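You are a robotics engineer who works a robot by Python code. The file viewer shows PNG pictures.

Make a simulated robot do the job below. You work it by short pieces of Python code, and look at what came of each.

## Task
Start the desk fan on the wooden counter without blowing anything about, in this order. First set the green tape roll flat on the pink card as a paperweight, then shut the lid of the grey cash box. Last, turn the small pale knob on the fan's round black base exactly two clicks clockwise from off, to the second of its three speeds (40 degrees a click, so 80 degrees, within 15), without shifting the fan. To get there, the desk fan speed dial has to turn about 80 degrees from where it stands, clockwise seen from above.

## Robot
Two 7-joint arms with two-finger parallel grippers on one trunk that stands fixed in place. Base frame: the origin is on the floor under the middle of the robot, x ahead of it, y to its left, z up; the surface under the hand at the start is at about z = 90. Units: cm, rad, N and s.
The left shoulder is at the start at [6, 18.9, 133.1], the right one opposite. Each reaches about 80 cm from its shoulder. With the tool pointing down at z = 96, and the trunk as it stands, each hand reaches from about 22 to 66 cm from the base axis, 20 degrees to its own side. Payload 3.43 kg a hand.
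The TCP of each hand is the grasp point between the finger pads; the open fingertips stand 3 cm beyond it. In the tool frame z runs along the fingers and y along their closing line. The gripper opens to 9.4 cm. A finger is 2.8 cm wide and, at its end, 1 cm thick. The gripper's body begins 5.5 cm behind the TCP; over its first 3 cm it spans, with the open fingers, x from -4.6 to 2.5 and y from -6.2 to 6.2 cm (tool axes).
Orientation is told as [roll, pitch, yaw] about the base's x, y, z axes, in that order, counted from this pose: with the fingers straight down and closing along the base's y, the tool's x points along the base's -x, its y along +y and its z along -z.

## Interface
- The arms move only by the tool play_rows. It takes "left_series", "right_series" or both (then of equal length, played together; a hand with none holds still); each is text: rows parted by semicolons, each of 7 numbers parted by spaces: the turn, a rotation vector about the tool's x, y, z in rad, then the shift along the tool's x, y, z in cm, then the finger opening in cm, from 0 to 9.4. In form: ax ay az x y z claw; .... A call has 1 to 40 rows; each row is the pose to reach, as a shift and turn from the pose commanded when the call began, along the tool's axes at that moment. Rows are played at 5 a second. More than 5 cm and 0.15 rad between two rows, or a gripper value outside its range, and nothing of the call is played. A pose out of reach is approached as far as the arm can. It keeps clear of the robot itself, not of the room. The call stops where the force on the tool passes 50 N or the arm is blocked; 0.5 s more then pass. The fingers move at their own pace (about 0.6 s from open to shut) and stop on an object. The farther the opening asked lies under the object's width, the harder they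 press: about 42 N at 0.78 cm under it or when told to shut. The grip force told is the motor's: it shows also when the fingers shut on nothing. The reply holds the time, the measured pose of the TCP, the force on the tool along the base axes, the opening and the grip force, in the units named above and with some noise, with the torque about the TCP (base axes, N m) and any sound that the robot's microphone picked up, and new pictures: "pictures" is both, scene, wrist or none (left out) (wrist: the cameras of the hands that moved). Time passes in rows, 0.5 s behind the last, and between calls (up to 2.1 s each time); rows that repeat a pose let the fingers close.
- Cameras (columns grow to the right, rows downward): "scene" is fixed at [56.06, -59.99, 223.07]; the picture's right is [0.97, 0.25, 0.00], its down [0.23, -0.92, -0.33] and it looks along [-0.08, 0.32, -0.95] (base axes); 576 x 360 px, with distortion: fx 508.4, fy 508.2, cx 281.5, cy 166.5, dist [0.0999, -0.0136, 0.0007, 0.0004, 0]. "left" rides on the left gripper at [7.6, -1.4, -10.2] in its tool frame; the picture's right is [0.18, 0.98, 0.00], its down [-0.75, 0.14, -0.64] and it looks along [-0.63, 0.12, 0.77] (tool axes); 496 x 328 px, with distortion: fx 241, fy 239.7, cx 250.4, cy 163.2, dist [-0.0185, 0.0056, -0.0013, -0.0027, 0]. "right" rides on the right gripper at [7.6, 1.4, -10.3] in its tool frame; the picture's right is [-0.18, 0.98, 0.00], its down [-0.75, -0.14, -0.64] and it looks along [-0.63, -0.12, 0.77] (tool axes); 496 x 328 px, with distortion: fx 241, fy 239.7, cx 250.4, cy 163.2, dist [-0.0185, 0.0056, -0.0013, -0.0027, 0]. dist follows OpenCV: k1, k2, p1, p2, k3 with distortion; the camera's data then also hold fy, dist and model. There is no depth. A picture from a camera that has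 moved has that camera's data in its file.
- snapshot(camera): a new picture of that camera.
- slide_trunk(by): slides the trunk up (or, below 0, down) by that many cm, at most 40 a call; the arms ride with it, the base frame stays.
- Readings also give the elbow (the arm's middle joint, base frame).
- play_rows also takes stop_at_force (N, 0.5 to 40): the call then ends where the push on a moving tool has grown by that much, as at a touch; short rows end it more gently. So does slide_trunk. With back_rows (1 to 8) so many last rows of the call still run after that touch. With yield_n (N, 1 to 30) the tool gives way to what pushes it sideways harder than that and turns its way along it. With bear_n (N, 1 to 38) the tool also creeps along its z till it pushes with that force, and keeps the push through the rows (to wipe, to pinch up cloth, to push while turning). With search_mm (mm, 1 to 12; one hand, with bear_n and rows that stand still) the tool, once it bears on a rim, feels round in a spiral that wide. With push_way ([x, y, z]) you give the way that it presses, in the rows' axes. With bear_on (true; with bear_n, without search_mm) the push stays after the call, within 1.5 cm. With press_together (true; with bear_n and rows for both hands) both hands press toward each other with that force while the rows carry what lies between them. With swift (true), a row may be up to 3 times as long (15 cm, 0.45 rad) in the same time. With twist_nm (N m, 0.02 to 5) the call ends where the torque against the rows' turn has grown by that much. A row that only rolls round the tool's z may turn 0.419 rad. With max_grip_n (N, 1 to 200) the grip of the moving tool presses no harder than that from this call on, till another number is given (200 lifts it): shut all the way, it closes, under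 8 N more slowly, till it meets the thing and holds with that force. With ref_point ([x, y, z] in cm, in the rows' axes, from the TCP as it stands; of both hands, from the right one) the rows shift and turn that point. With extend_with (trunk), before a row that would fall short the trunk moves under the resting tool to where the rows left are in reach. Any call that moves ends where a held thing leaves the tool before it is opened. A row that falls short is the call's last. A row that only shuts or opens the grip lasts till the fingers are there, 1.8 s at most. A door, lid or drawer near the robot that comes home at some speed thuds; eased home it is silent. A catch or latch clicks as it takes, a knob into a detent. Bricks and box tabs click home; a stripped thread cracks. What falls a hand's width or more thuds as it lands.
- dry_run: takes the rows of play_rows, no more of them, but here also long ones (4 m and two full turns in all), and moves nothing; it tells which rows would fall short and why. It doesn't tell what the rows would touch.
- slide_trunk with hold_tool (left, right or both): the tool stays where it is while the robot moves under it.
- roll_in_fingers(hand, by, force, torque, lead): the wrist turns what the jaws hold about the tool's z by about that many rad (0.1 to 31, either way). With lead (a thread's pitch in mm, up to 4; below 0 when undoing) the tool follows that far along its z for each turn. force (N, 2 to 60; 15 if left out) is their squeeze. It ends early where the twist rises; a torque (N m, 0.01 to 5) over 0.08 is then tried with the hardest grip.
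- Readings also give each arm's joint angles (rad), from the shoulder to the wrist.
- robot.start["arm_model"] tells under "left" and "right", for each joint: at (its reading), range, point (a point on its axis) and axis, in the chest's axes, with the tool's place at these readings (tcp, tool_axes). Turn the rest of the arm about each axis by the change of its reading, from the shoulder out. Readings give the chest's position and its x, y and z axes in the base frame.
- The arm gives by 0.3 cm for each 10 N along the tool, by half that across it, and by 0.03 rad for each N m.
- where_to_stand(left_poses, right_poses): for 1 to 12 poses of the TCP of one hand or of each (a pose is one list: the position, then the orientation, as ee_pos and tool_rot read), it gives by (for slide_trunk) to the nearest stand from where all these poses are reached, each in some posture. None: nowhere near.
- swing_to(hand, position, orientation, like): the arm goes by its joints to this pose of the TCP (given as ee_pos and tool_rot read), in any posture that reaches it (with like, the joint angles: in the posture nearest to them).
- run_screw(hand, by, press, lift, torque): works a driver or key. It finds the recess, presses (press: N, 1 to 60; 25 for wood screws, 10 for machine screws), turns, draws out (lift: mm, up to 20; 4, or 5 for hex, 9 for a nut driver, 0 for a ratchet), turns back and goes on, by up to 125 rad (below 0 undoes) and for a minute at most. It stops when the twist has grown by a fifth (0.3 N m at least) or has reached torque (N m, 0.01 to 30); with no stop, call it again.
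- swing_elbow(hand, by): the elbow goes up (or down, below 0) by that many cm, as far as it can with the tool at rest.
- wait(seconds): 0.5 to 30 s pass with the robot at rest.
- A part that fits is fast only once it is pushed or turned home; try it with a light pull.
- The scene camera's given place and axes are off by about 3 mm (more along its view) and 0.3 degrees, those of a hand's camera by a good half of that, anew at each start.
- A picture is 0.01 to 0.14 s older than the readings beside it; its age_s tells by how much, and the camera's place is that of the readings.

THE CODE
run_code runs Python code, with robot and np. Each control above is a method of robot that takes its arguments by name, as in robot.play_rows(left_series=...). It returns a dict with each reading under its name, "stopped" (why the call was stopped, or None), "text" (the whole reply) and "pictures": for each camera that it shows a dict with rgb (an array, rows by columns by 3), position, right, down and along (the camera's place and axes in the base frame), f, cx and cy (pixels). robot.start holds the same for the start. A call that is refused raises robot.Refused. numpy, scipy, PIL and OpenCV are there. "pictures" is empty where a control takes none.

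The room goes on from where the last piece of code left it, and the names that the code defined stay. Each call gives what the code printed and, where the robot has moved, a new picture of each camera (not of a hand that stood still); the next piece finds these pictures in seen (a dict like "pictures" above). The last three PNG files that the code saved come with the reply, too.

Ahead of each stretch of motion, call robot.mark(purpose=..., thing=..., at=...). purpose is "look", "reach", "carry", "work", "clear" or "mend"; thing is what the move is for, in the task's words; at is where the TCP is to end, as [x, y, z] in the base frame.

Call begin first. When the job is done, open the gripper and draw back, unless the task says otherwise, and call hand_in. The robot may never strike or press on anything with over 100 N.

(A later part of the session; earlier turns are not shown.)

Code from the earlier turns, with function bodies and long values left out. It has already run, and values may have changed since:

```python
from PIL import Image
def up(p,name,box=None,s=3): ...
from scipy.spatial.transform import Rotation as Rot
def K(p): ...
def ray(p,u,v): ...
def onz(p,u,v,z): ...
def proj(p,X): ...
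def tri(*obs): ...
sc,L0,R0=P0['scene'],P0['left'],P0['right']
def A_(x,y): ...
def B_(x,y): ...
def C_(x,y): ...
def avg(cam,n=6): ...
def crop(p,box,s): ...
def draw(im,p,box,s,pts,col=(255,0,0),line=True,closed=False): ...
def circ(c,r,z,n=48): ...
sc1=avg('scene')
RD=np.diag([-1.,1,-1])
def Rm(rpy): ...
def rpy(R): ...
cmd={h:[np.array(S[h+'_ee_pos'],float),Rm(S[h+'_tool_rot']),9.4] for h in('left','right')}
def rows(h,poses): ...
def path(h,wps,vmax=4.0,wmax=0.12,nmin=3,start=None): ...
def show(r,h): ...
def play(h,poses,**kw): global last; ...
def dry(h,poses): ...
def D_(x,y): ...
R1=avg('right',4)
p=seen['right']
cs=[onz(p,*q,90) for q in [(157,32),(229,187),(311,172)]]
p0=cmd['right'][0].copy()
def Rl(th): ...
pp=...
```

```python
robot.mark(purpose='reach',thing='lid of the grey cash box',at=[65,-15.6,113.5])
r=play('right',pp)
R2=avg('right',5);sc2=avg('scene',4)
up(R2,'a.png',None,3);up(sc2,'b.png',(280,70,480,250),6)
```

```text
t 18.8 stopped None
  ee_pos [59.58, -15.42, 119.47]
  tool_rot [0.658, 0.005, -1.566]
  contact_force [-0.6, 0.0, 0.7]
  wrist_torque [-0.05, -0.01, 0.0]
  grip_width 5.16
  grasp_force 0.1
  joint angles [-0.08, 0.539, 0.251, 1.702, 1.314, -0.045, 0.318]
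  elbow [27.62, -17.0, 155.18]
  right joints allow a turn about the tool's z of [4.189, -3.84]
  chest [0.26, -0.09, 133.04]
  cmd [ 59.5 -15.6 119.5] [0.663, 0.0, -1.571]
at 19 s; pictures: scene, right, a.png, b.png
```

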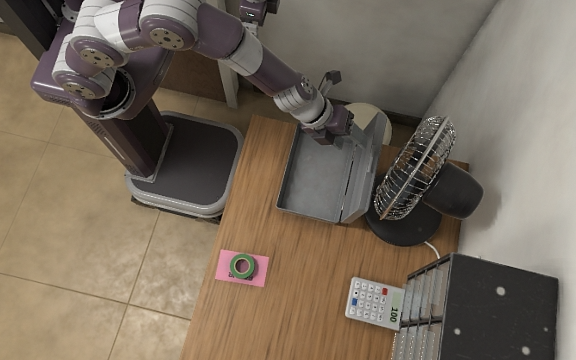

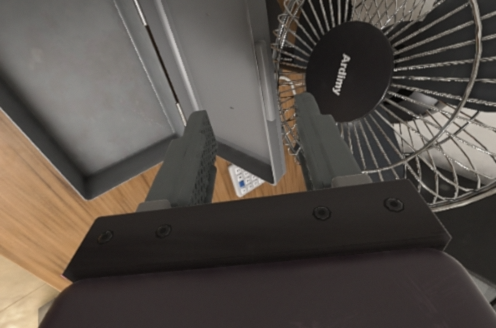

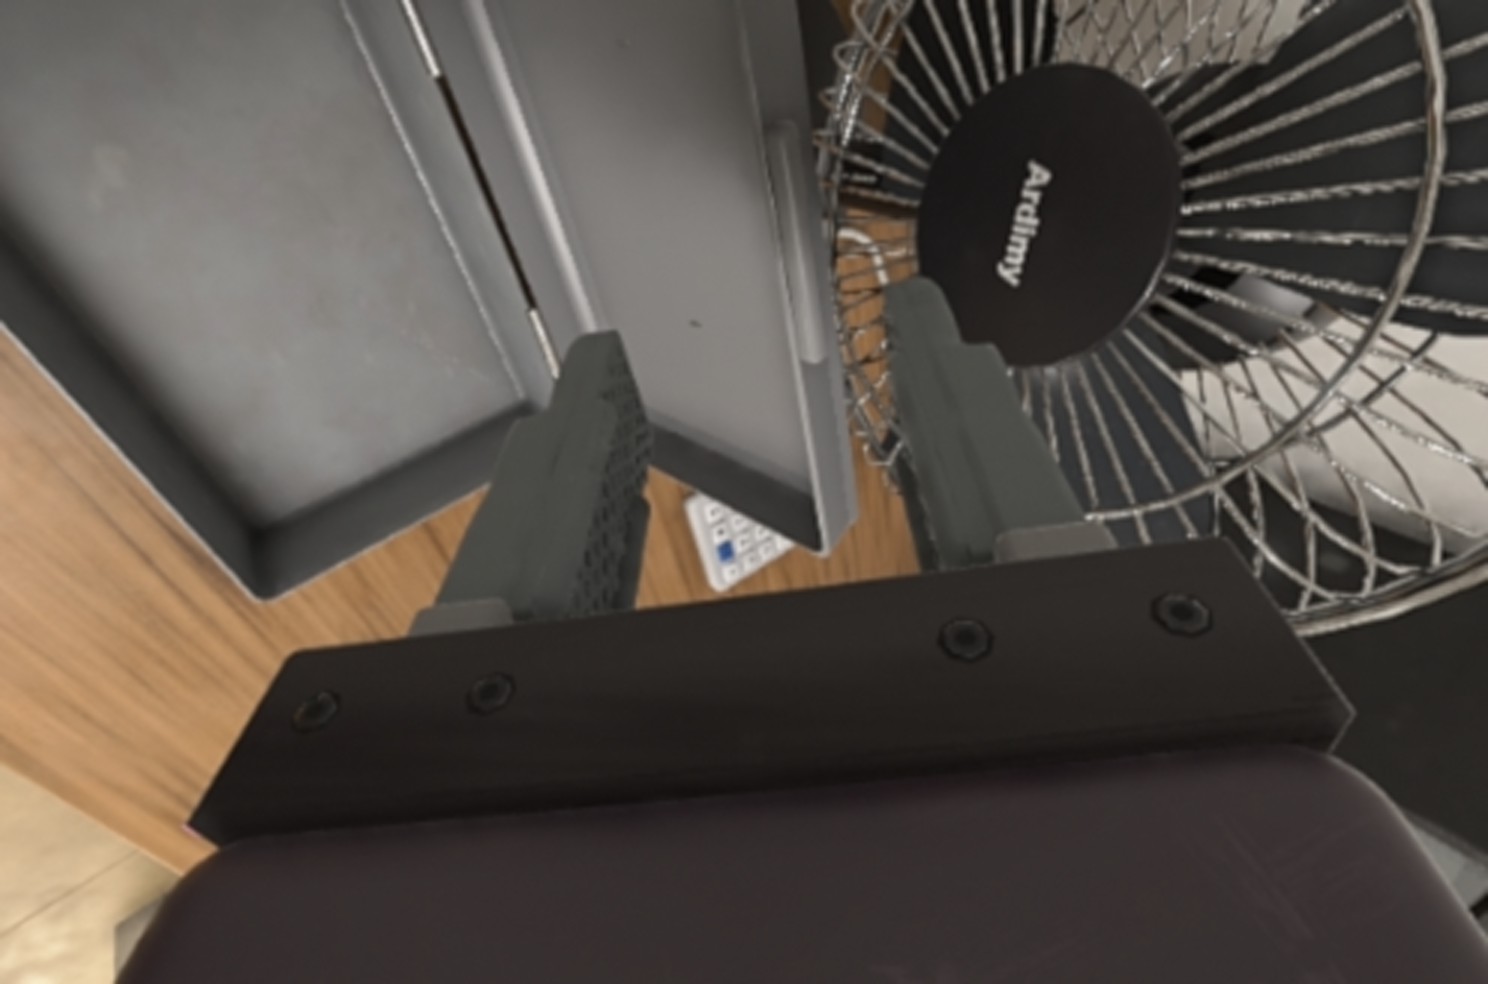

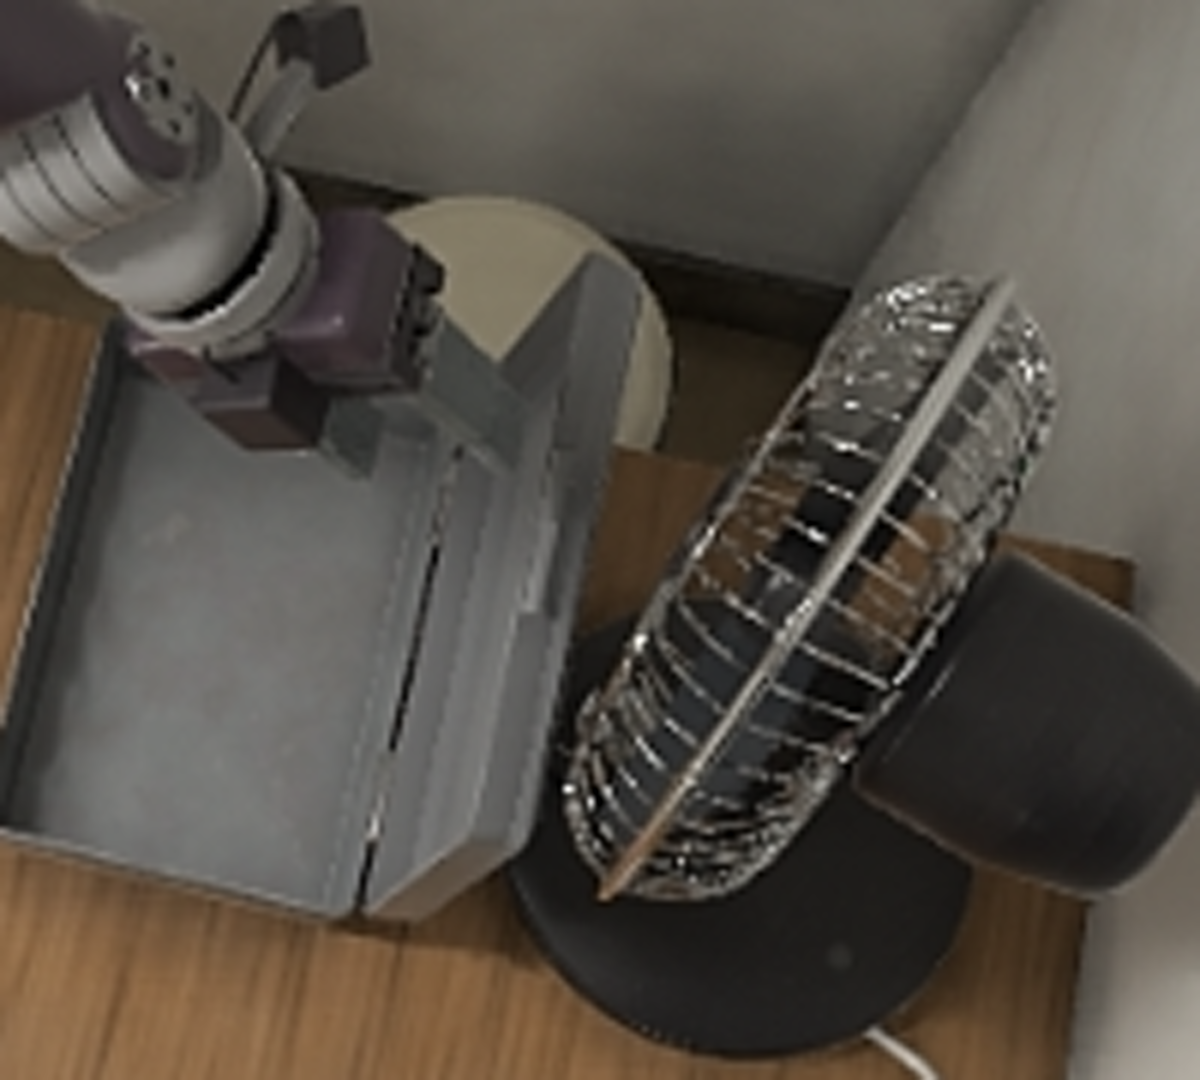

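```python
def H_(p,x,y,s=3,o=(0,0)): return (p,(x+.5)/s-.5+o[0],(y+.5)/s-.5+o[1])
def ony(p,u,v,y):
    o,d=ray(p,u,v); return o+d*(y-o[1])/d[1]
print('calc blue',tri(A_(618,886),H_(R2,726,551)), proj(R2,[71.24,-45.85,91.42])*3+1)
print('box corner',tri(A_(306,510),H_(R2,262,600)))
print('lid rim -y',tri(D_(222,882),H_(R2,826,555)))
print('lid outer -y',tri(D_(300,885),H_(R2,856,520)))
print('tab -y',tri(D_(297,577),H_(R2,802,362)),tri(D_(315,578),H_(R2,826,358)))
print('tab +y',tri(D_(340,360),H_(R2,778,122)),tri(D_(360,365),H_(R2,796,124)))
print('hub',tri(D_(545,455),H_(R2,1040,218)))
print('hinge',tri(D_(93,880),H_(R2,556,378)),tri(D_(122,760),H_(R2,533,311)),tri(D_(182,490),H_(R2,438,77)))
im=crop(R2,(220,0,330,200),6);im=(255*(im/255.)**0.7).astype(np.uint8);Image.fromarray(im).save('a.png')
```

```text
calc blue (array([ 71.35, -45.85,  91.36]), [0.21, 0.21]) [[723.25 553.83]]
box corner (array([ 46.73, -28.25,  94.53]), [0.16, 0.16])
lid rim -y (array([ 65.95, -28.43, 111.7 ]), [0.33, 0.33])
lid outer -y (array([ 67.98, -27.96, 111.51]), [0.2, 0.2])
tab -y (array([ 66.05, -19.3 , 112.28]), [0.17, 0.17]) (array([ 66.57, -19.32, 112.74]), [0.25, 0.25])
tab +y (array([ 66.05, -12.42, 112.68]), [0.36, 0.36]) (array([ 66.57, -12.55, 112.82]), [0.29, 0.29])
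hub (array([ 71.46, -15.84, 116.84]), [0.06, 0.06])
hinge (array([ 63.26, -24.75,  94.97]), [0.21, 0.21]) (array([ 63.29, -20.8 ,  95.7 ]), [0.2, 0.2]) (array([ 63.37, -10.99,  95.33]), [0.27, 0.27])
at 19 s; pictures: a.png
```

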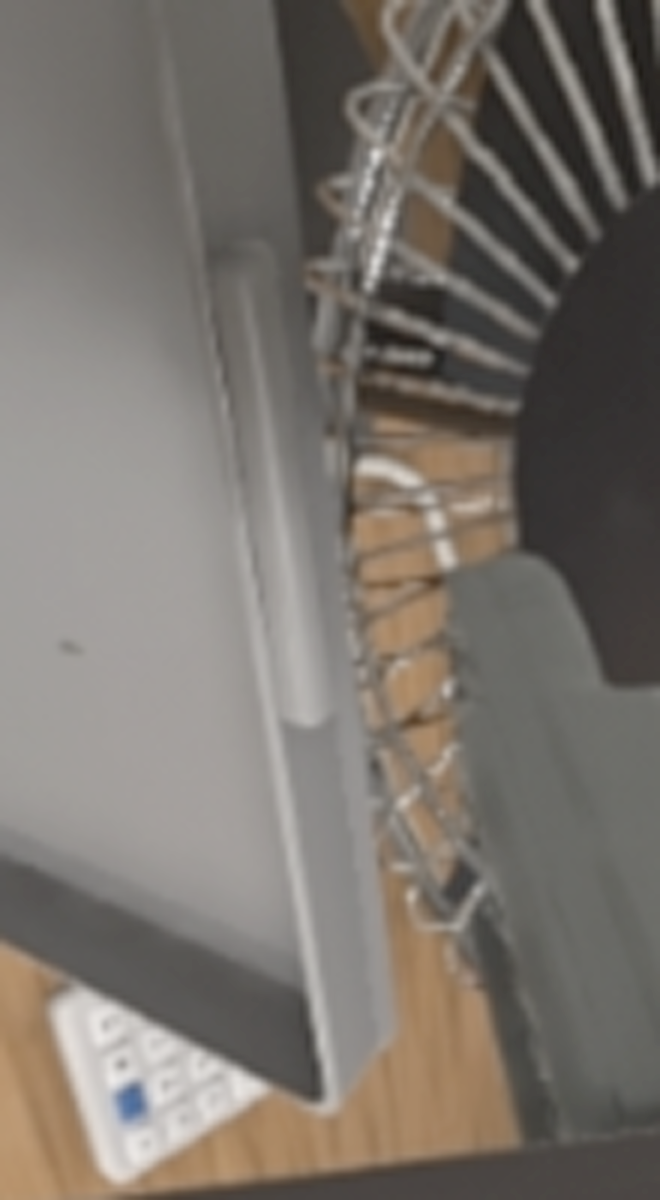

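```python
HG=np.array([63.3,95.3])
def lidpt(phi,r_,n_,y):
    f=np.radians(phi);q=HG+r_*np.array([-np.cos(f),np.sin(f)])+n_*np.array([np.sin(f),np.cos(f)]);return np.array([q[0],y,q[1]])
def drawlid(im,p,box,s,phi):
    for (r_,n_,y0,y1,c) in [(0,0,-28.2,-3.6,(255,255,0)),(16.55,0,-28.2,-3.6,(255,0,0)),(16.55,2.2,-28.2,-3.6,(0,255,0)),(17.65,0.05,-19.3,-12.4,(0,0,255)),(17.65,0.6,-19.3,-12.4,(0,255,255))]:
        draw(im,p,box,s,[lidpt(phi,r_,n_,y) for y in np.linspace(y0,y1,12)],c)
box=(100,0,330,200);im=crop(R2,box,5);drawlid(im,R2,box,5,99.2);Image.fromarray(im).save('a.png')
box=(330,100,410,235);im=crop(sc1,box,8);drawlid(im,sc1,box,8,99.2)
box=(10,110,210,235);im2=crop(L0,box,5);drawlid(im2,L0,box,5,99.2)
Image.fromarray(im).save('b.png');Image.fromarray(im2).save('c.png')
YL=-15.0
def lidpose(phi,w=3.0,back=0,dr=0):
    th=25+35*phi/99.2;d=phi-th
    Mr=np.interp(d,[-25,-17,0,39.2],[16.34,16.1,15.6,14.9])+dr;Mn=np.interp(d,[-25,0,39.2],[1.09,1.1,2.07])
    R=Rl(th);sk=0.07*np.cos(np.radians(th))*np.clip((phi-20)/40,0,1)
    R=R@Rot.from_rotvec([0,sk,0]).as_matrix()
    return (lidpt(phi,Mr,Mn,YL)-(3+back)*R[:,2],R,w)
for f in (99.2,80,60,40,20,10,0): print(f,lidpose(f)[0],lidpose(f)[1][:,2])
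pp=path('right',[lidpose(99.2,4.4,3),lidpose(99.2,3.6)],vmax=2.0)
dry('right',pp+[lidpose(f) for f in np.linspace(95,0,20)])
```

```text
99.2 [ 66.23 -15.1  112.27] [ 0.5   0.03 -0.87]
80 [ 60.62 -15.13 112.9 ] [ 0.6   0.04 -0.8 ]
60 [ 54.8  -15.15 111.48] [ 0.69  0.05 -0.72]
40 [ 49.76 -15.08 108.07] [ 0.78  0.03 -0.63]
20 [ 46.14 -15.   103.38] [ 0.85  0.   -0.53]
10 [ 44.95 -15.   100.61] [ 0.88  0.   -0.48]
0 [ 44.24 -15.    97.66] [ 0.91  0.   -0.42]
right hand would fall short: row 4, 5, 6, 7, 8, 9, 10, 17, 18, 19, 20, 21, 22, 23, 24, 25, 26, 27, 28 (row 4: joint 5 at its end (1 is at the shoulder); short by 1.4 cm and 0.035 rad; another posture of the arm reaches the last pose; with extend_with the robot looks for a place from which the rows are in reach)
at 19 s; pictures: scene, a.png, b.png, c.png
```

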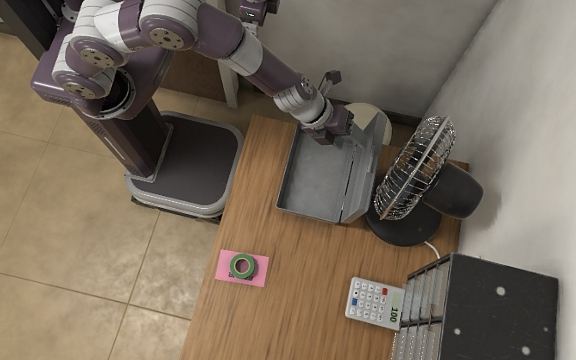

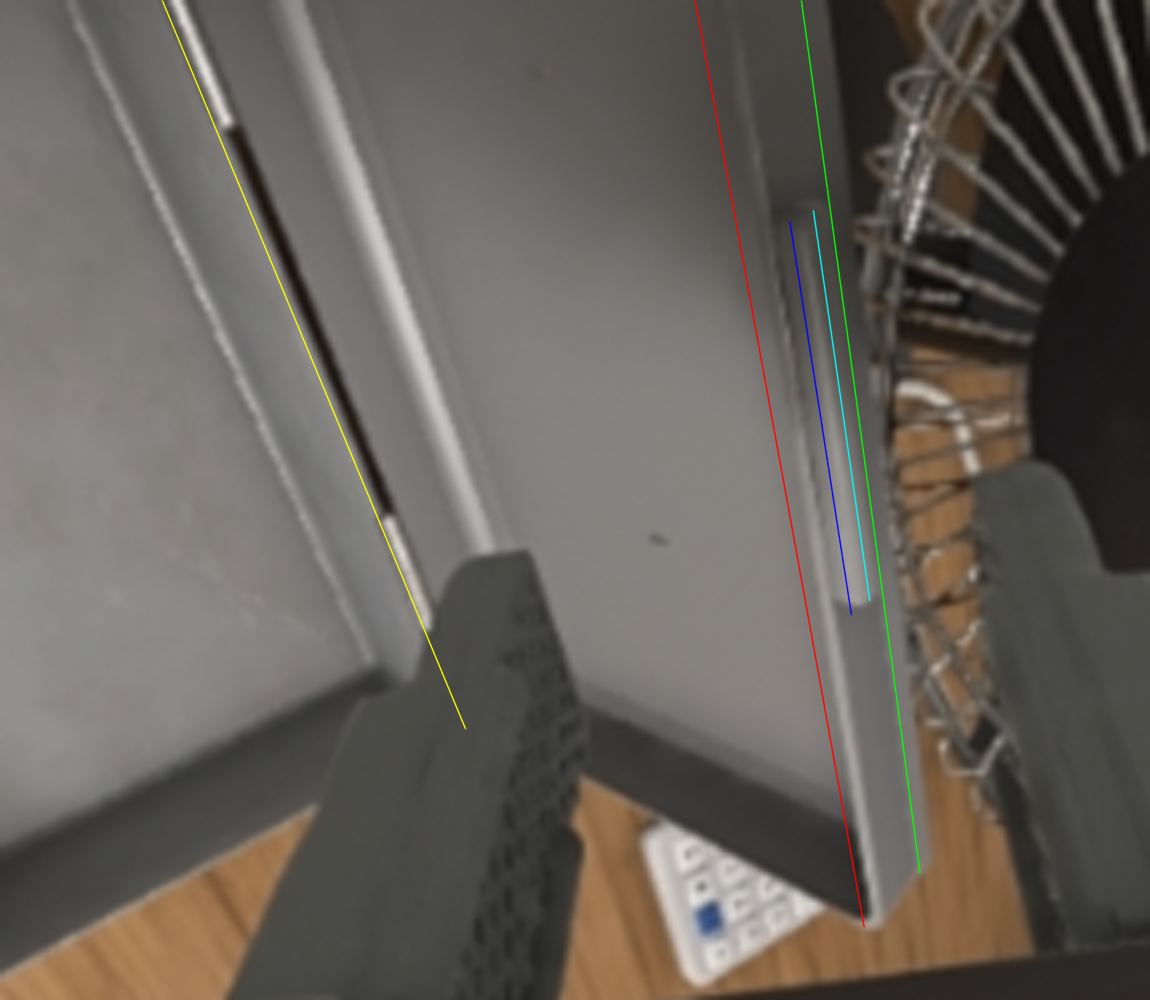

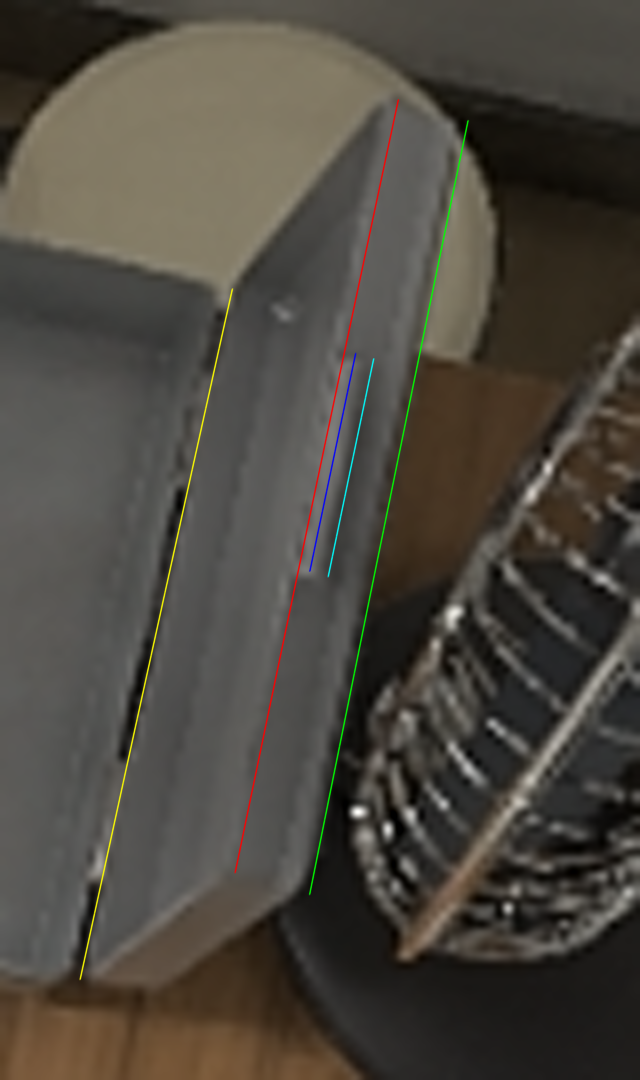

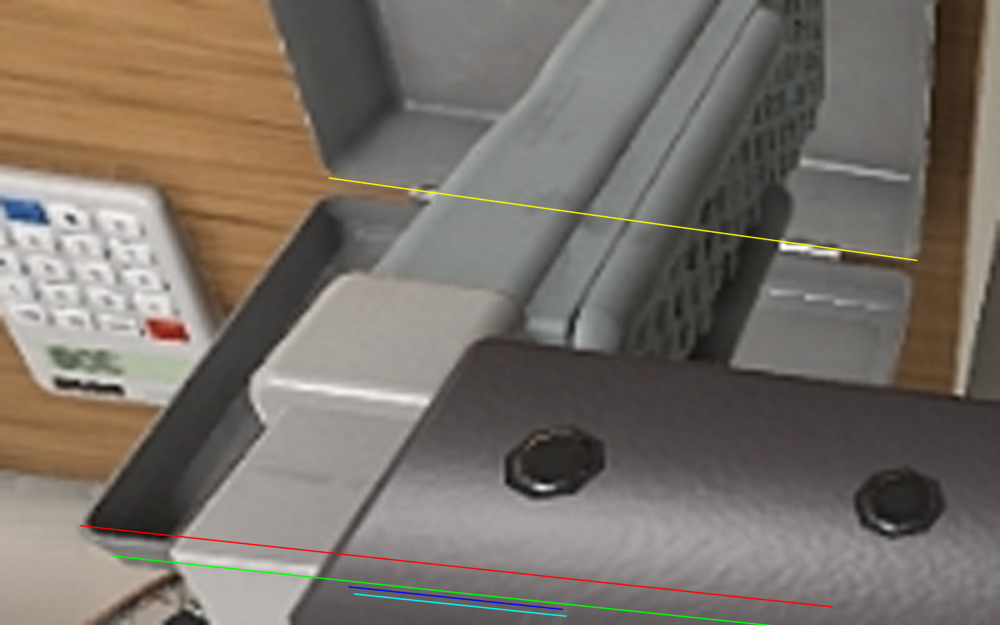

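```python
from scipy.optimize import least_squares
# fingertip corners in the right camera, expressed in the tool frame
def tool_of(p,r): return np.array(r['right_ee_pos']),Rm(r['right_tool_rot'])
camT=dict(R2);camT.update(position=np.array([7.6,1.4,-10.3]),right=np.array([-0.1835,0.983,0]),down=np.array([-0.754,-0.141,-0.641]),along=np.array([-0.630,-0.118,0.767]))
print('tips open 9.4',onz(*H_(camT,517,348),3),onz(*H_(camT,993,264),3),onz(*H_(camT,564,452),3))
print('tips open 5.16',onz(*H_(camT,617,331),3),onz(*H_(camT,884,286),3))
def lidpose(phi,w=3.0,back=0,dr=0.3,th0=56,th1=27,sk0=-0.12):
    th=th1+(th0-th1)*phi/99.2;d=phi-th
    Mr=np.interp(d,[-27,-17,0,43.2],[16.2,15.9,15.5,14.8])+dr;Mn=np.interp(d,[-27,0,43.2],[1.09,1.1,2.2])
    R=Rl(th);sk=sk0*np.clip((phi-30)/50,0,1)
    R=R@Rot.from_rotvec([0,sk,0]).as_matrix()
    return (lidpt(phi,Mr,Mn,YL)-(3+back)*R[:,2],R,w)
pp=path('right',[lidpose(99.2,4.4,3),lidpose(99.2,3.8)],vmax=2.0)
dry('right',pp+[lidpose(f) for f in np.linspace(95,0,20)])
```

```text
tips open 9.4 [ 1.34 -4.69  3.  ] [1.39 4.91 3.  ] [-1.39 -4.68  3.  ]
tips open 5.16 [ 1.33 -2.55  3.  ] [1.32 2.83 3.  ]
every row is in reach
at 19 s; pictures: scene
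```

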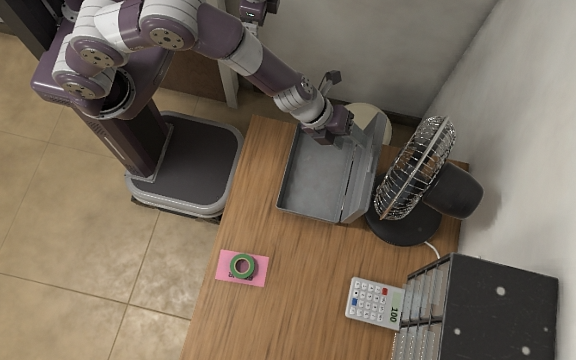

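```python
YL=-14.3
pp=path('right',[lidpose(99.2,4.4,3),lidpose(99.2,3.7)],vmax=2.0)
robot.mark(purpose='reach',thing='lid of the grey cash box',at=[round(float(v),1) for v in pp[-1][0]])
r=play('right',pp,stop_at_force=5)
R3=avg('right',4)
box=(100,0,400,220);im=crop(R3,box,5);im=(255*(im/255.)**0.7).astype(np.uint8);drawlid(im,R3,box,5,99.2);Image.fromarray(im).save('a.png')
```

```text
t 23.4 stopped None
  ee_pos [66.38, -13.81, 112.36]
  tool_rot [0.595, -0.098, -1.641]
  contact_force [0.6, 0.0, -0.5]
  wrist_torque [-0.02, 0.01, -0.01]
  grip_width 3.65
  grasp_force 0.1
  joint angles [-0.154, 1.101, -0.195, 1.513, 2.196, -0.253, -0.508]
  elbow [34.45, -14.42, 147.32]
  right joints allow a turn about the tool's z of [3.491, -2.443]
  chest [0.31, -0.08, 133.04]
  cmd [ 66.22 -13.94 112.32] [0.597, -0.099, -1.638]
at 23 s; pictures: scene, right, a.png
```

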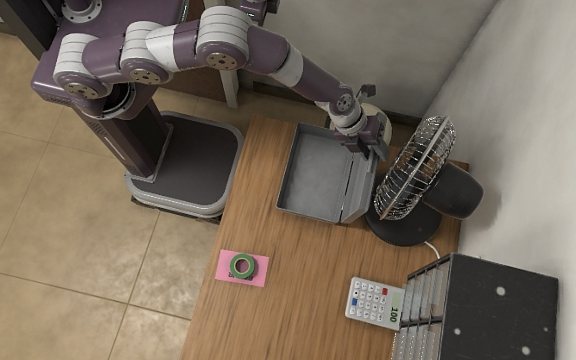

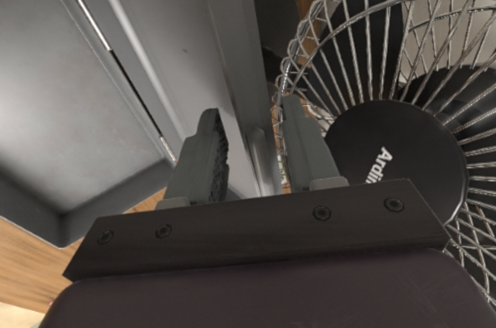

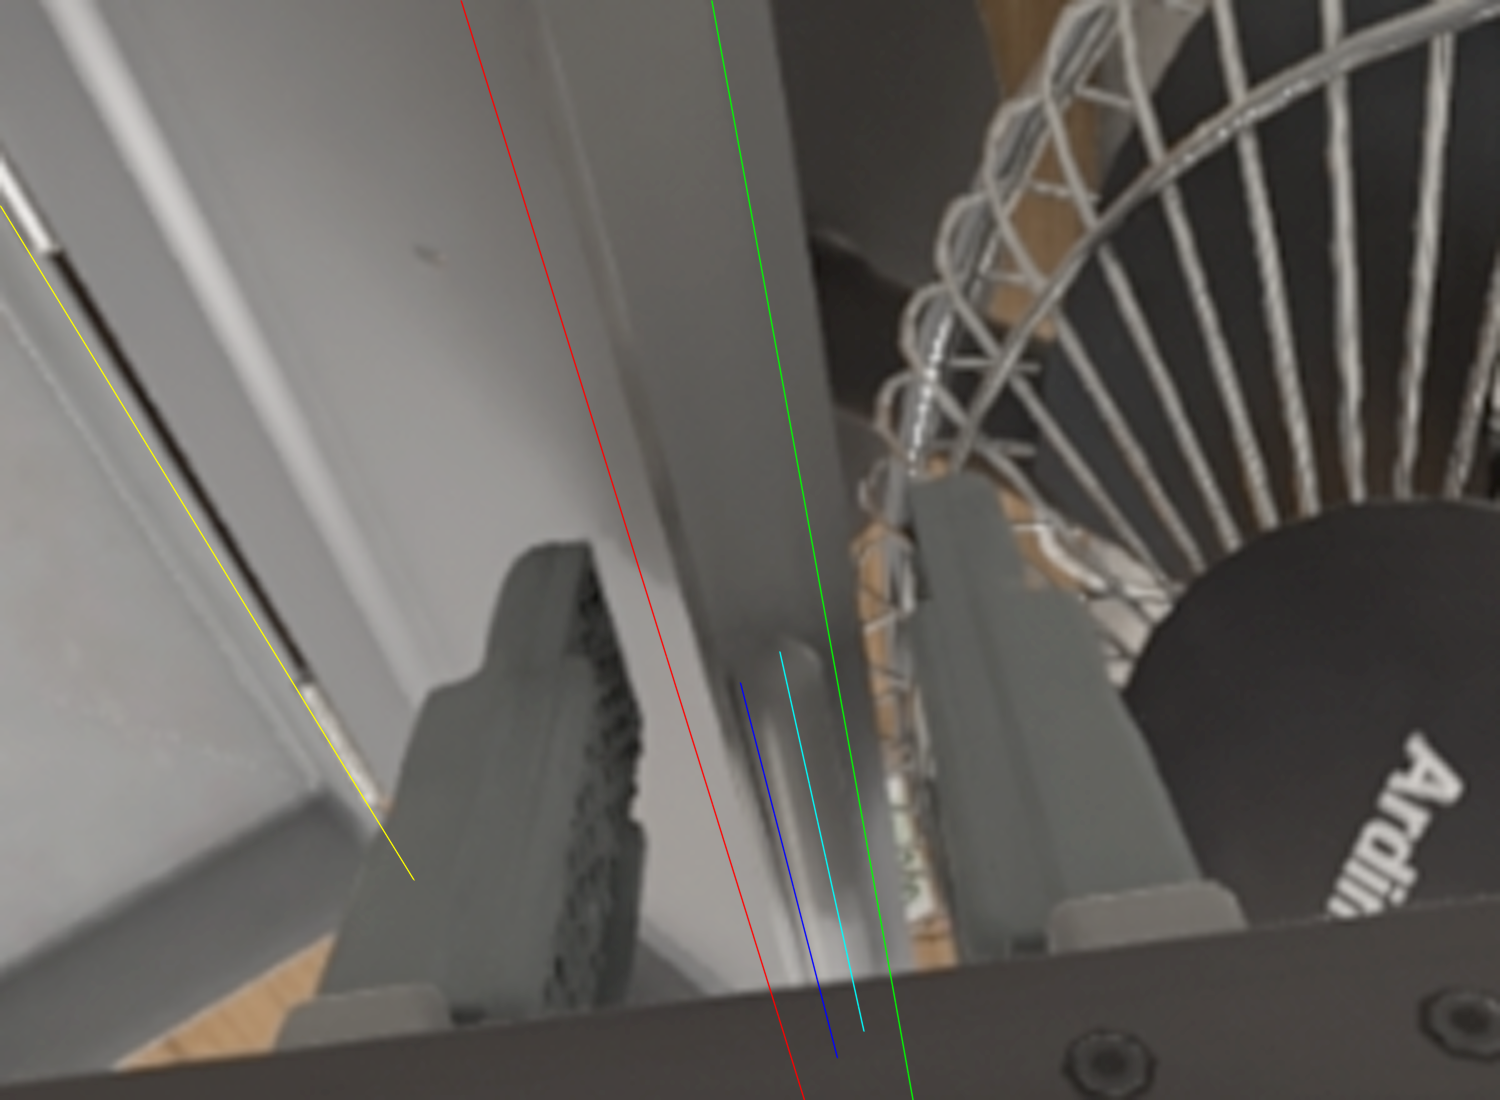

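```python
print(tri(H_(R2,787,122),H_(R3,790,645,5,(100,0))))
n=19
v=np.minimum(1,np.minimum((np.arange(n)+.8)/5,(n-np.arange(n)-.3)/3.));fs=99.2-(99.2-20)*np.cumsum(v)/v.sum()
pp=[lidpose(f,3.7 if i<2 else 3.0) for i,f in enumerate(fs)]
d=dry('right',pp)
assert 'every row' in d['text']
robot.mark(purpose='work',thing='lid of the grey cash box',at=[round(float(v),1) for v in lidpose(0)[0]])
r=play('right',pp)
R4=avg('right',4);sc4=avg('scene',6)
box=(100,0,400,220);im=crop(R4,box,5);im=(255*(im/255.)**0.7).astype(np.uint8);drawlid(im,R4,box,5,20);Image.fromarray(im).save('a.png')
im=crop(sc4,(260,100,460,260),7);im=(255*(im/255.)**0.6).astype(np.uint8);Image.fromarray(im).save('b.png')
```

```text
(array([ 66.77, -12.33, 112.65]), [0.06, 0.06])
every row is in reach
t 27.6 stopped None
  ee_pos [46.08, -14.23, 103.52]
  tool_rot [0.992, 0.002, -1.571]
  contact_force [-1.3, -0.3, -1.2]
  wrist_torque [-0.04, 0.02, 0.0]
  grip_width 3.02
  grasp_force 0.8
  joint angles [-0.206, 0.958, 0.464, 2.068, 0.176, -1.339, 1.644]
  elbow [34.46, -12.92, 141.35]
  right joints allow a turn about the tool's z of [1.222, -4.538]
  chest [0.13, -0.07, 133.23]
  cmd [ 46.02 -14.3  103.46] [0.998, 0.0, -1.571]
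at 28 s; pictures: scene, right, a.png, b.png
```

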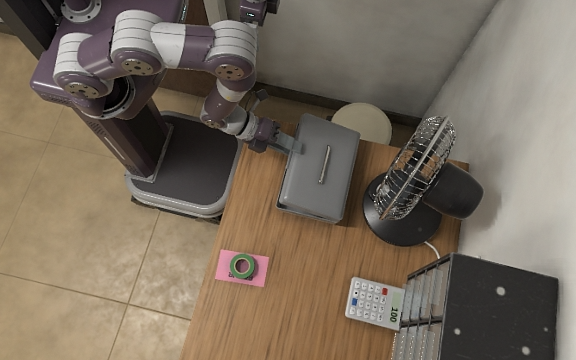

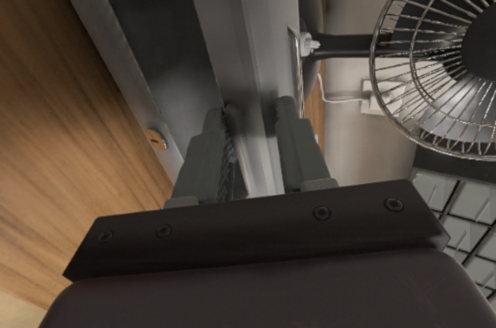

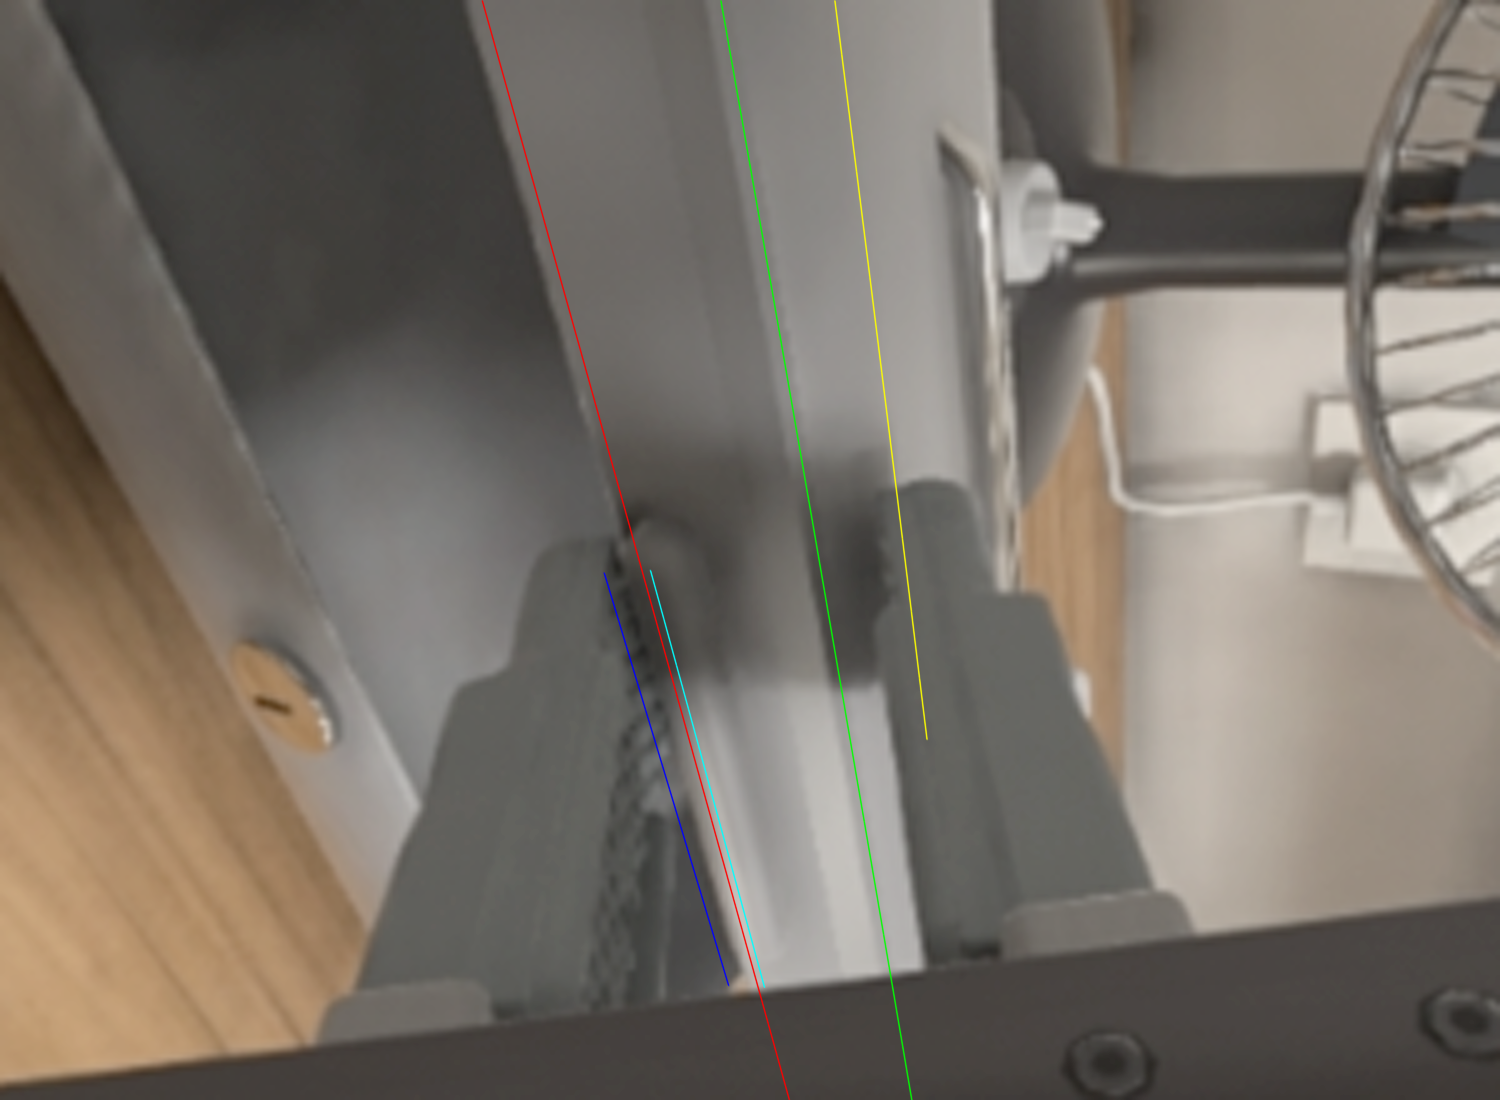

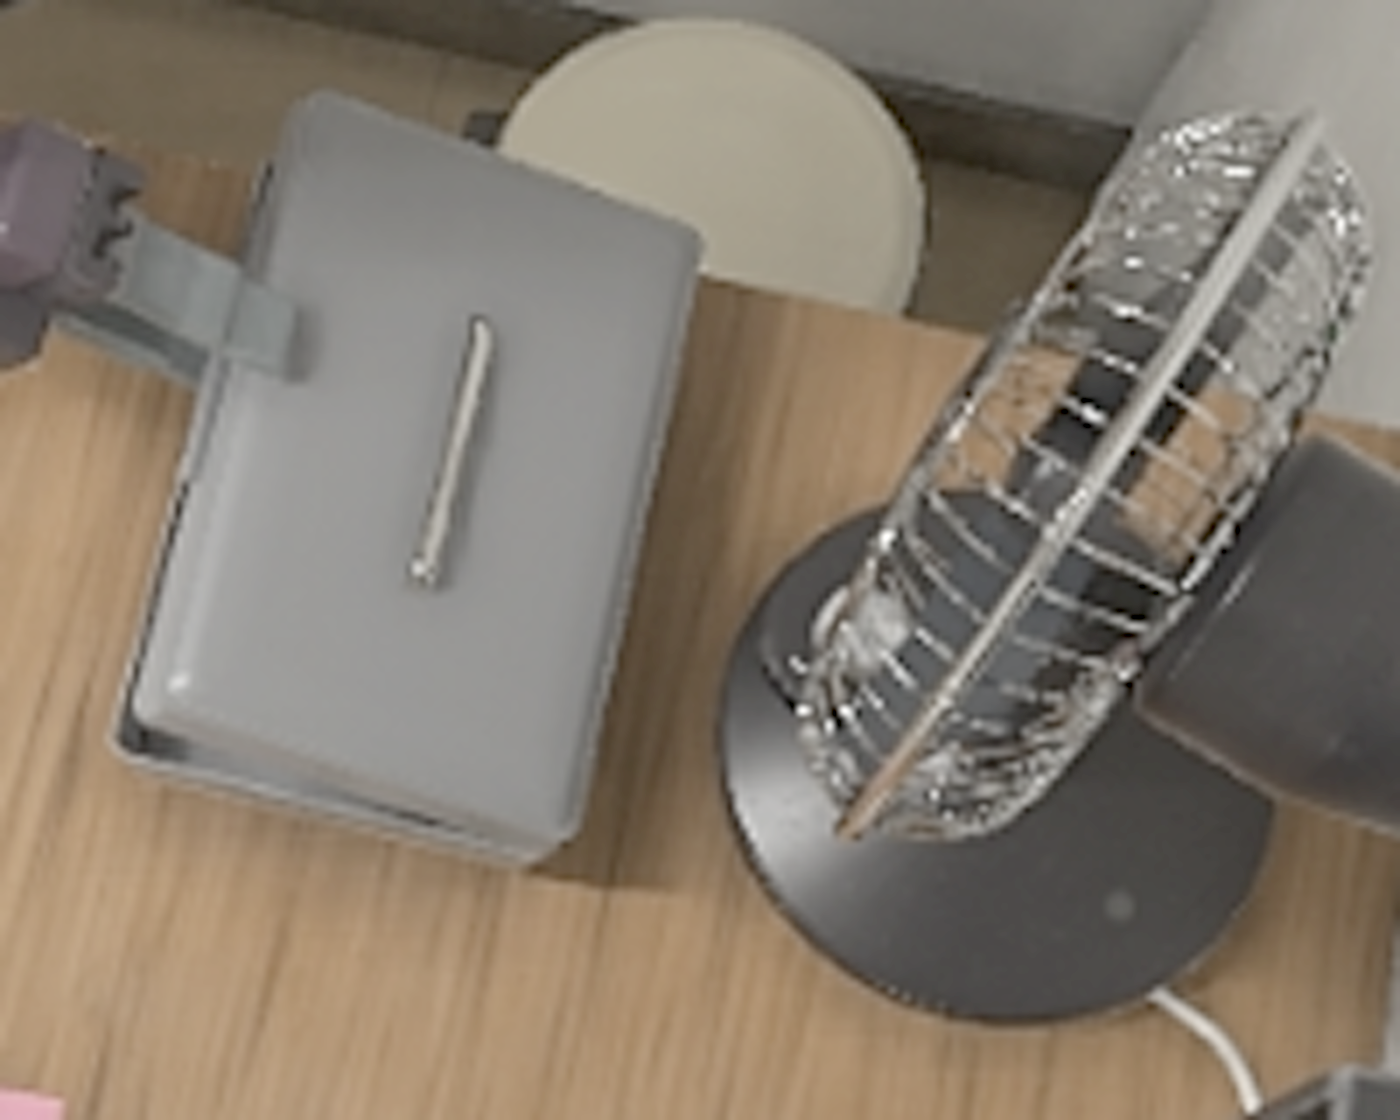

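```python
def fix(p,dx=2.2):
    q=dict(p);q['cx']=p['cx']+dx;return q
print('lock',tri(H_(fix(R1),572,600),H_(fix(R4),274,706,5,(100,0))), tri(H_(fix(R1),572,600),H_(fix(R4),274,706,5,(100,0)),B_(388,225)))
for q in [(45,5),(240,430),(415,800)]: print('box rim',onz(*H_(fix(R4),*q,5,(100,0)),95.1))
for q in [(5,280),(200,625),(365,915)]: print('box foot',onz(*H_(fix(R4),*q,5,(100,0)),90.2))
for q in [(540,566),(890,521)]: print('box foot R1',onz(*H_(fix(R1),*q),90.2))
print('tab end now',ony(*H_(fix(R4),665,522,5,(100,0)),-12.3))
print('knob',tri(H_(fix(R4),1040,222,5,(100,0)),H_(sc4,862,628,7,(260,100))))
for q in [(135,700),(290,110),(188,480),(205,390)]: print('lid front',onz(*H_(sc4,*q,7,(260,100)),101.3))
```

```text
lock (array([ 46.66, -16.13,  92.57]), [0.02, 0.02]) (array([ 46.88, -16.26,  92.36]), [0.03, 0.1, 0.1])
box rim [47.01 -6.41 95.1 ]
box rim [ 46.9  -11.22  95.1 ]
box rim [ 46.84 -17.63  95.1 ]
box foot [47.29 -9.39 90.2 ]
box foot [ 47.3  -15.34  90.2 ]
box foot [ 47.33 -22.7   90.2 ]
box foot R1 [ 47.01 -18.02  90.2 ]
box foot R1 [47.13 -4.51 90.2 ]
tab end now [ 47.73 -12.3  101.38]
knob (array([ 72.5 , -16.61,  95.08]), [0.24, 0.24])
lid front [ 47.25 -27.86 101.3 ]
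lid front [ 47.22  -4.27 101.3 ]
lid front [ 47.07 -19.42 101.3 ]
lid front [ 46.83 -15.9  101.3 ]
at 28 s; pictures: none, as the robot has not moved
```

```python
fs=[18.3,16.6,15,13.3,11.6,10,8.3,6.6,5,3.5,2.2,1.0,0,-0.8,-1.5]
pp=[lidpose(f,3.0,dr=np.interp(f,[5,20],[0.05,0.3])) for f in fs]
r=play('right',pp,stop_at_force=5)
print(r['text'])
R5=avg('right',6);sc5=avg('scene',6)
box=(100,0,400,220);im=crop(R5,box,5);im=(255*(im/255.)**0.7).astype(np.uint8);Image.fromarray(im).save('a.png')
```

```text
t 30.9 stopped stopped in row 14 (right hand): the force on the tool changed by as much as was asked; the commanded pose now lies on the row's line, as far along as the tool got
  ee_pos [44.63, -14.16, 98.25]
  tool_rot [1.105, -0.001, -1.575]
  contact_force [2.4, -2.0, 4.4]
  wrist_torque [-0.02, -0.29, -0.02]
  grip_width 3.22
  grasp_force 9.4
  joint angles [-0.236, 1.187, 0.548, 1.874, 0.213, -1.564, 1.677]
  elbow [35.24, -11.75, 133.42]
  right joints allow a turn about the tool's z of [1.222, -4.538]
  heard click
  stopped in row 14 (right hand) the force on the tool changed by as much as was asked; the commanded pose now lies on the row's line, as far along as the tool got
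  chest [0.12, -0.08, 133.23]
  cmd [ 44.63 -14.16  98.25] [1.105, -0.001, -1.575]
time_s: 30.9
left_ee_pos: [34.78, 3.98, 126.65]
left_tool_rot: [0.002, 0.001, -0.001]
left_contact_force: [-0.1, -0.3, -0.7]
left_wrist_torque: [-0.01, 0.01, -0.01]
left_grip_width: 9.41
left_grasp_force: 0.0
left_joint angles: [-0.478, 0.108, 0.216, 1.995, 0.0, 0.824, 0.478]
left_elbow: [15.15, 14.25, 162.95]
right_ee_pos: [44.63, -14.16, 98.25]
right_tool_rot: [1.105, -0.001, -1.575]
right_contact_force: [2.4, -2.0, 4.4]
right_wrist_torque: [-0.02, -0.29, -0.02]
right_grip_width: 3.22
right_grasp_force: 9.4
right_joint angles: [-0.236, 1.187, 0.548, 1.874, 0.213, -1.564, 1.677]
right_elbow: [35.24, -11.75, 133.42]
right joints allow a turn about the tool's z of: [1.222, -4.538]
trunk travel left (down, up): [-90.4, 8.6]
chest position: [0.12, -0.08, 133.23]
chest axes: [[1.0, 0.0, -0.0014], [0.0, 1.0, 0.0004], [0.0014, -0.0004, 1.0]]
heard: click
stopped in row 14 (right hand): the force on the tool changed by as much as was asked; the commanded pose now lies on the row's line, as far along as the tool got
at 31 s; pictures: scene, right, a.png
```

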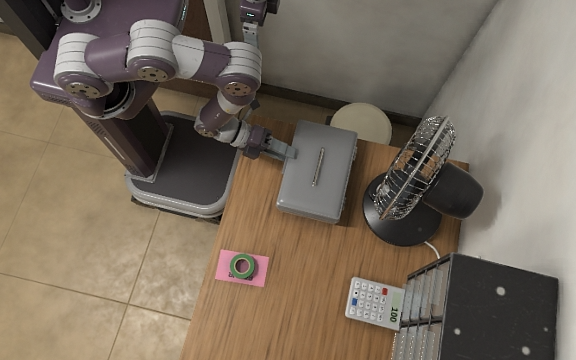

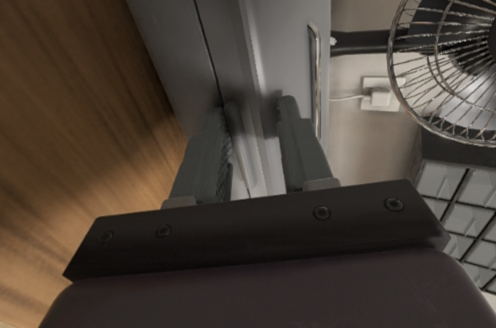

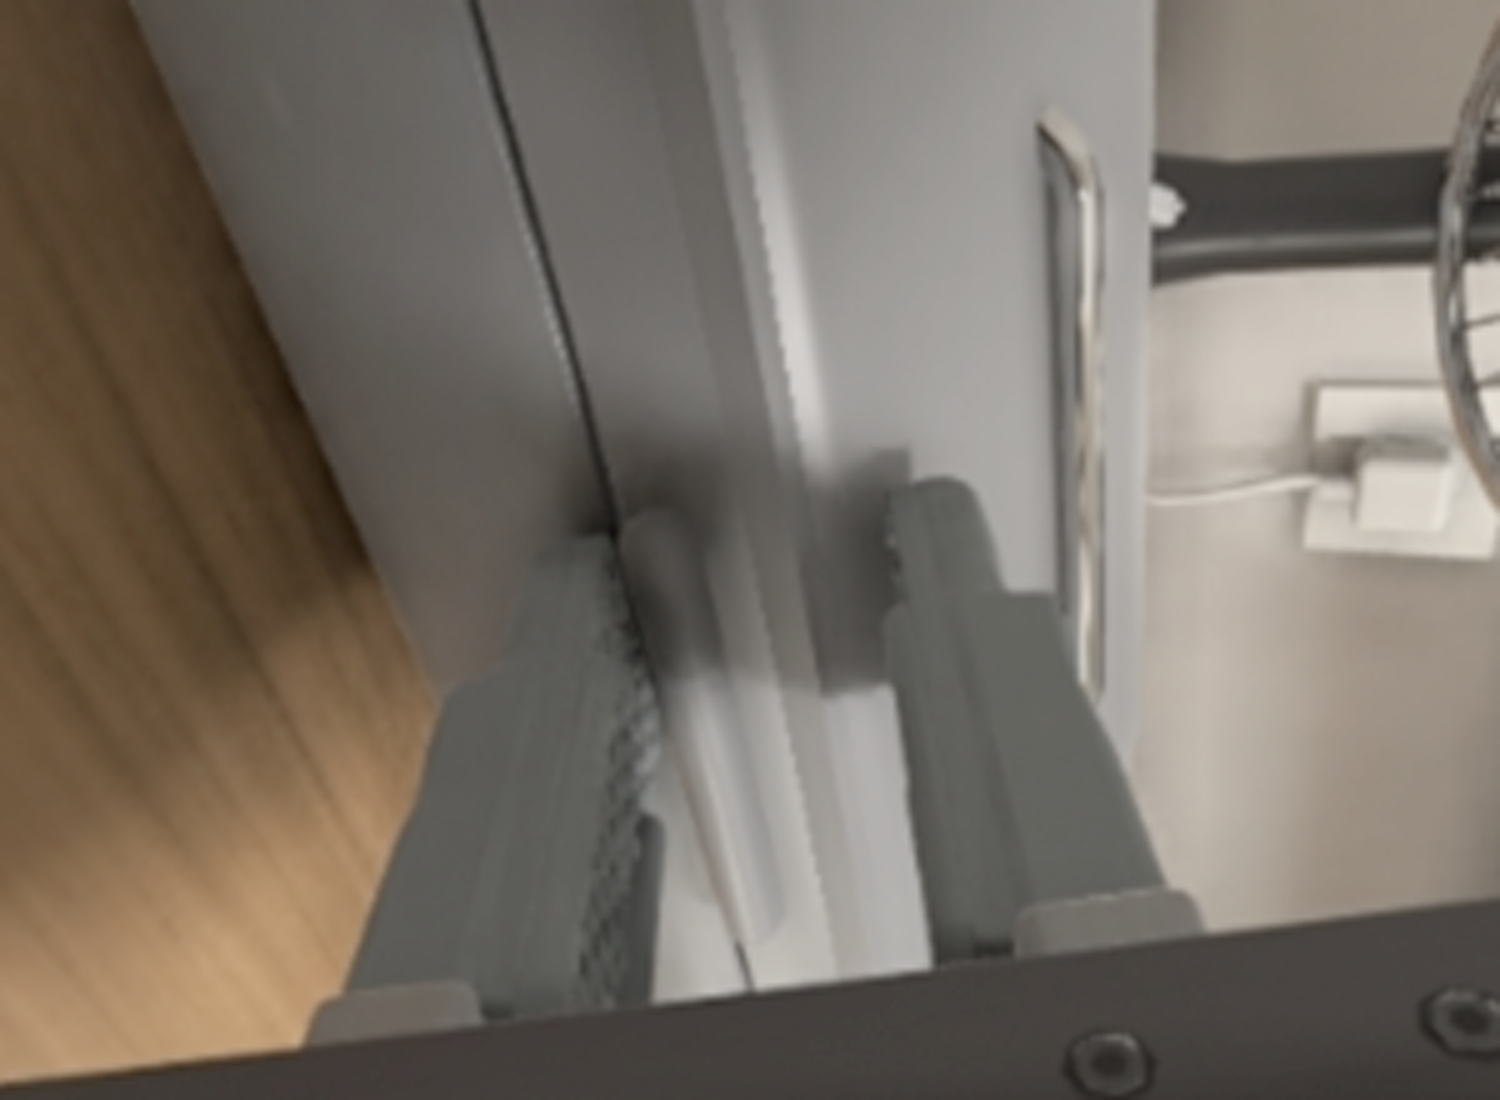

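```python
def onx(p,u,v,x):
    o,d=ray(p,u,v); return o+d*(x-o[0])/d[0]
print('fin top',tri(H_(fix(R4),1101,222,5,(100,0)),H_(fix(R5),1186,205,5,(100,0))))
a=crop(R4,(290,20,335,65),16);b=crop(R5,(310,18,355,63),16)
Image.fromarray((255*(np.hstack([a,b])/255.)**0.8).astype(np.uint8)).save('a.png')
sc5=avg('scene',12)
a=crop(sc5,(358,168,408,218),20);Image.fromarray((255*(a/255.)**0.6).astype(np.uint8)).save('b.png')
a=crop(R4,(280,0,496,180),7);Image.fromarray((255*(a/255.)**0.7).astype(np.uint8)).save('c.png')
```

```text
fin top (array([ 73.73, -16.86,  96.52]), [0.08, 0.08])
at 31 s; pictures: a.png, b.png, c.png
```

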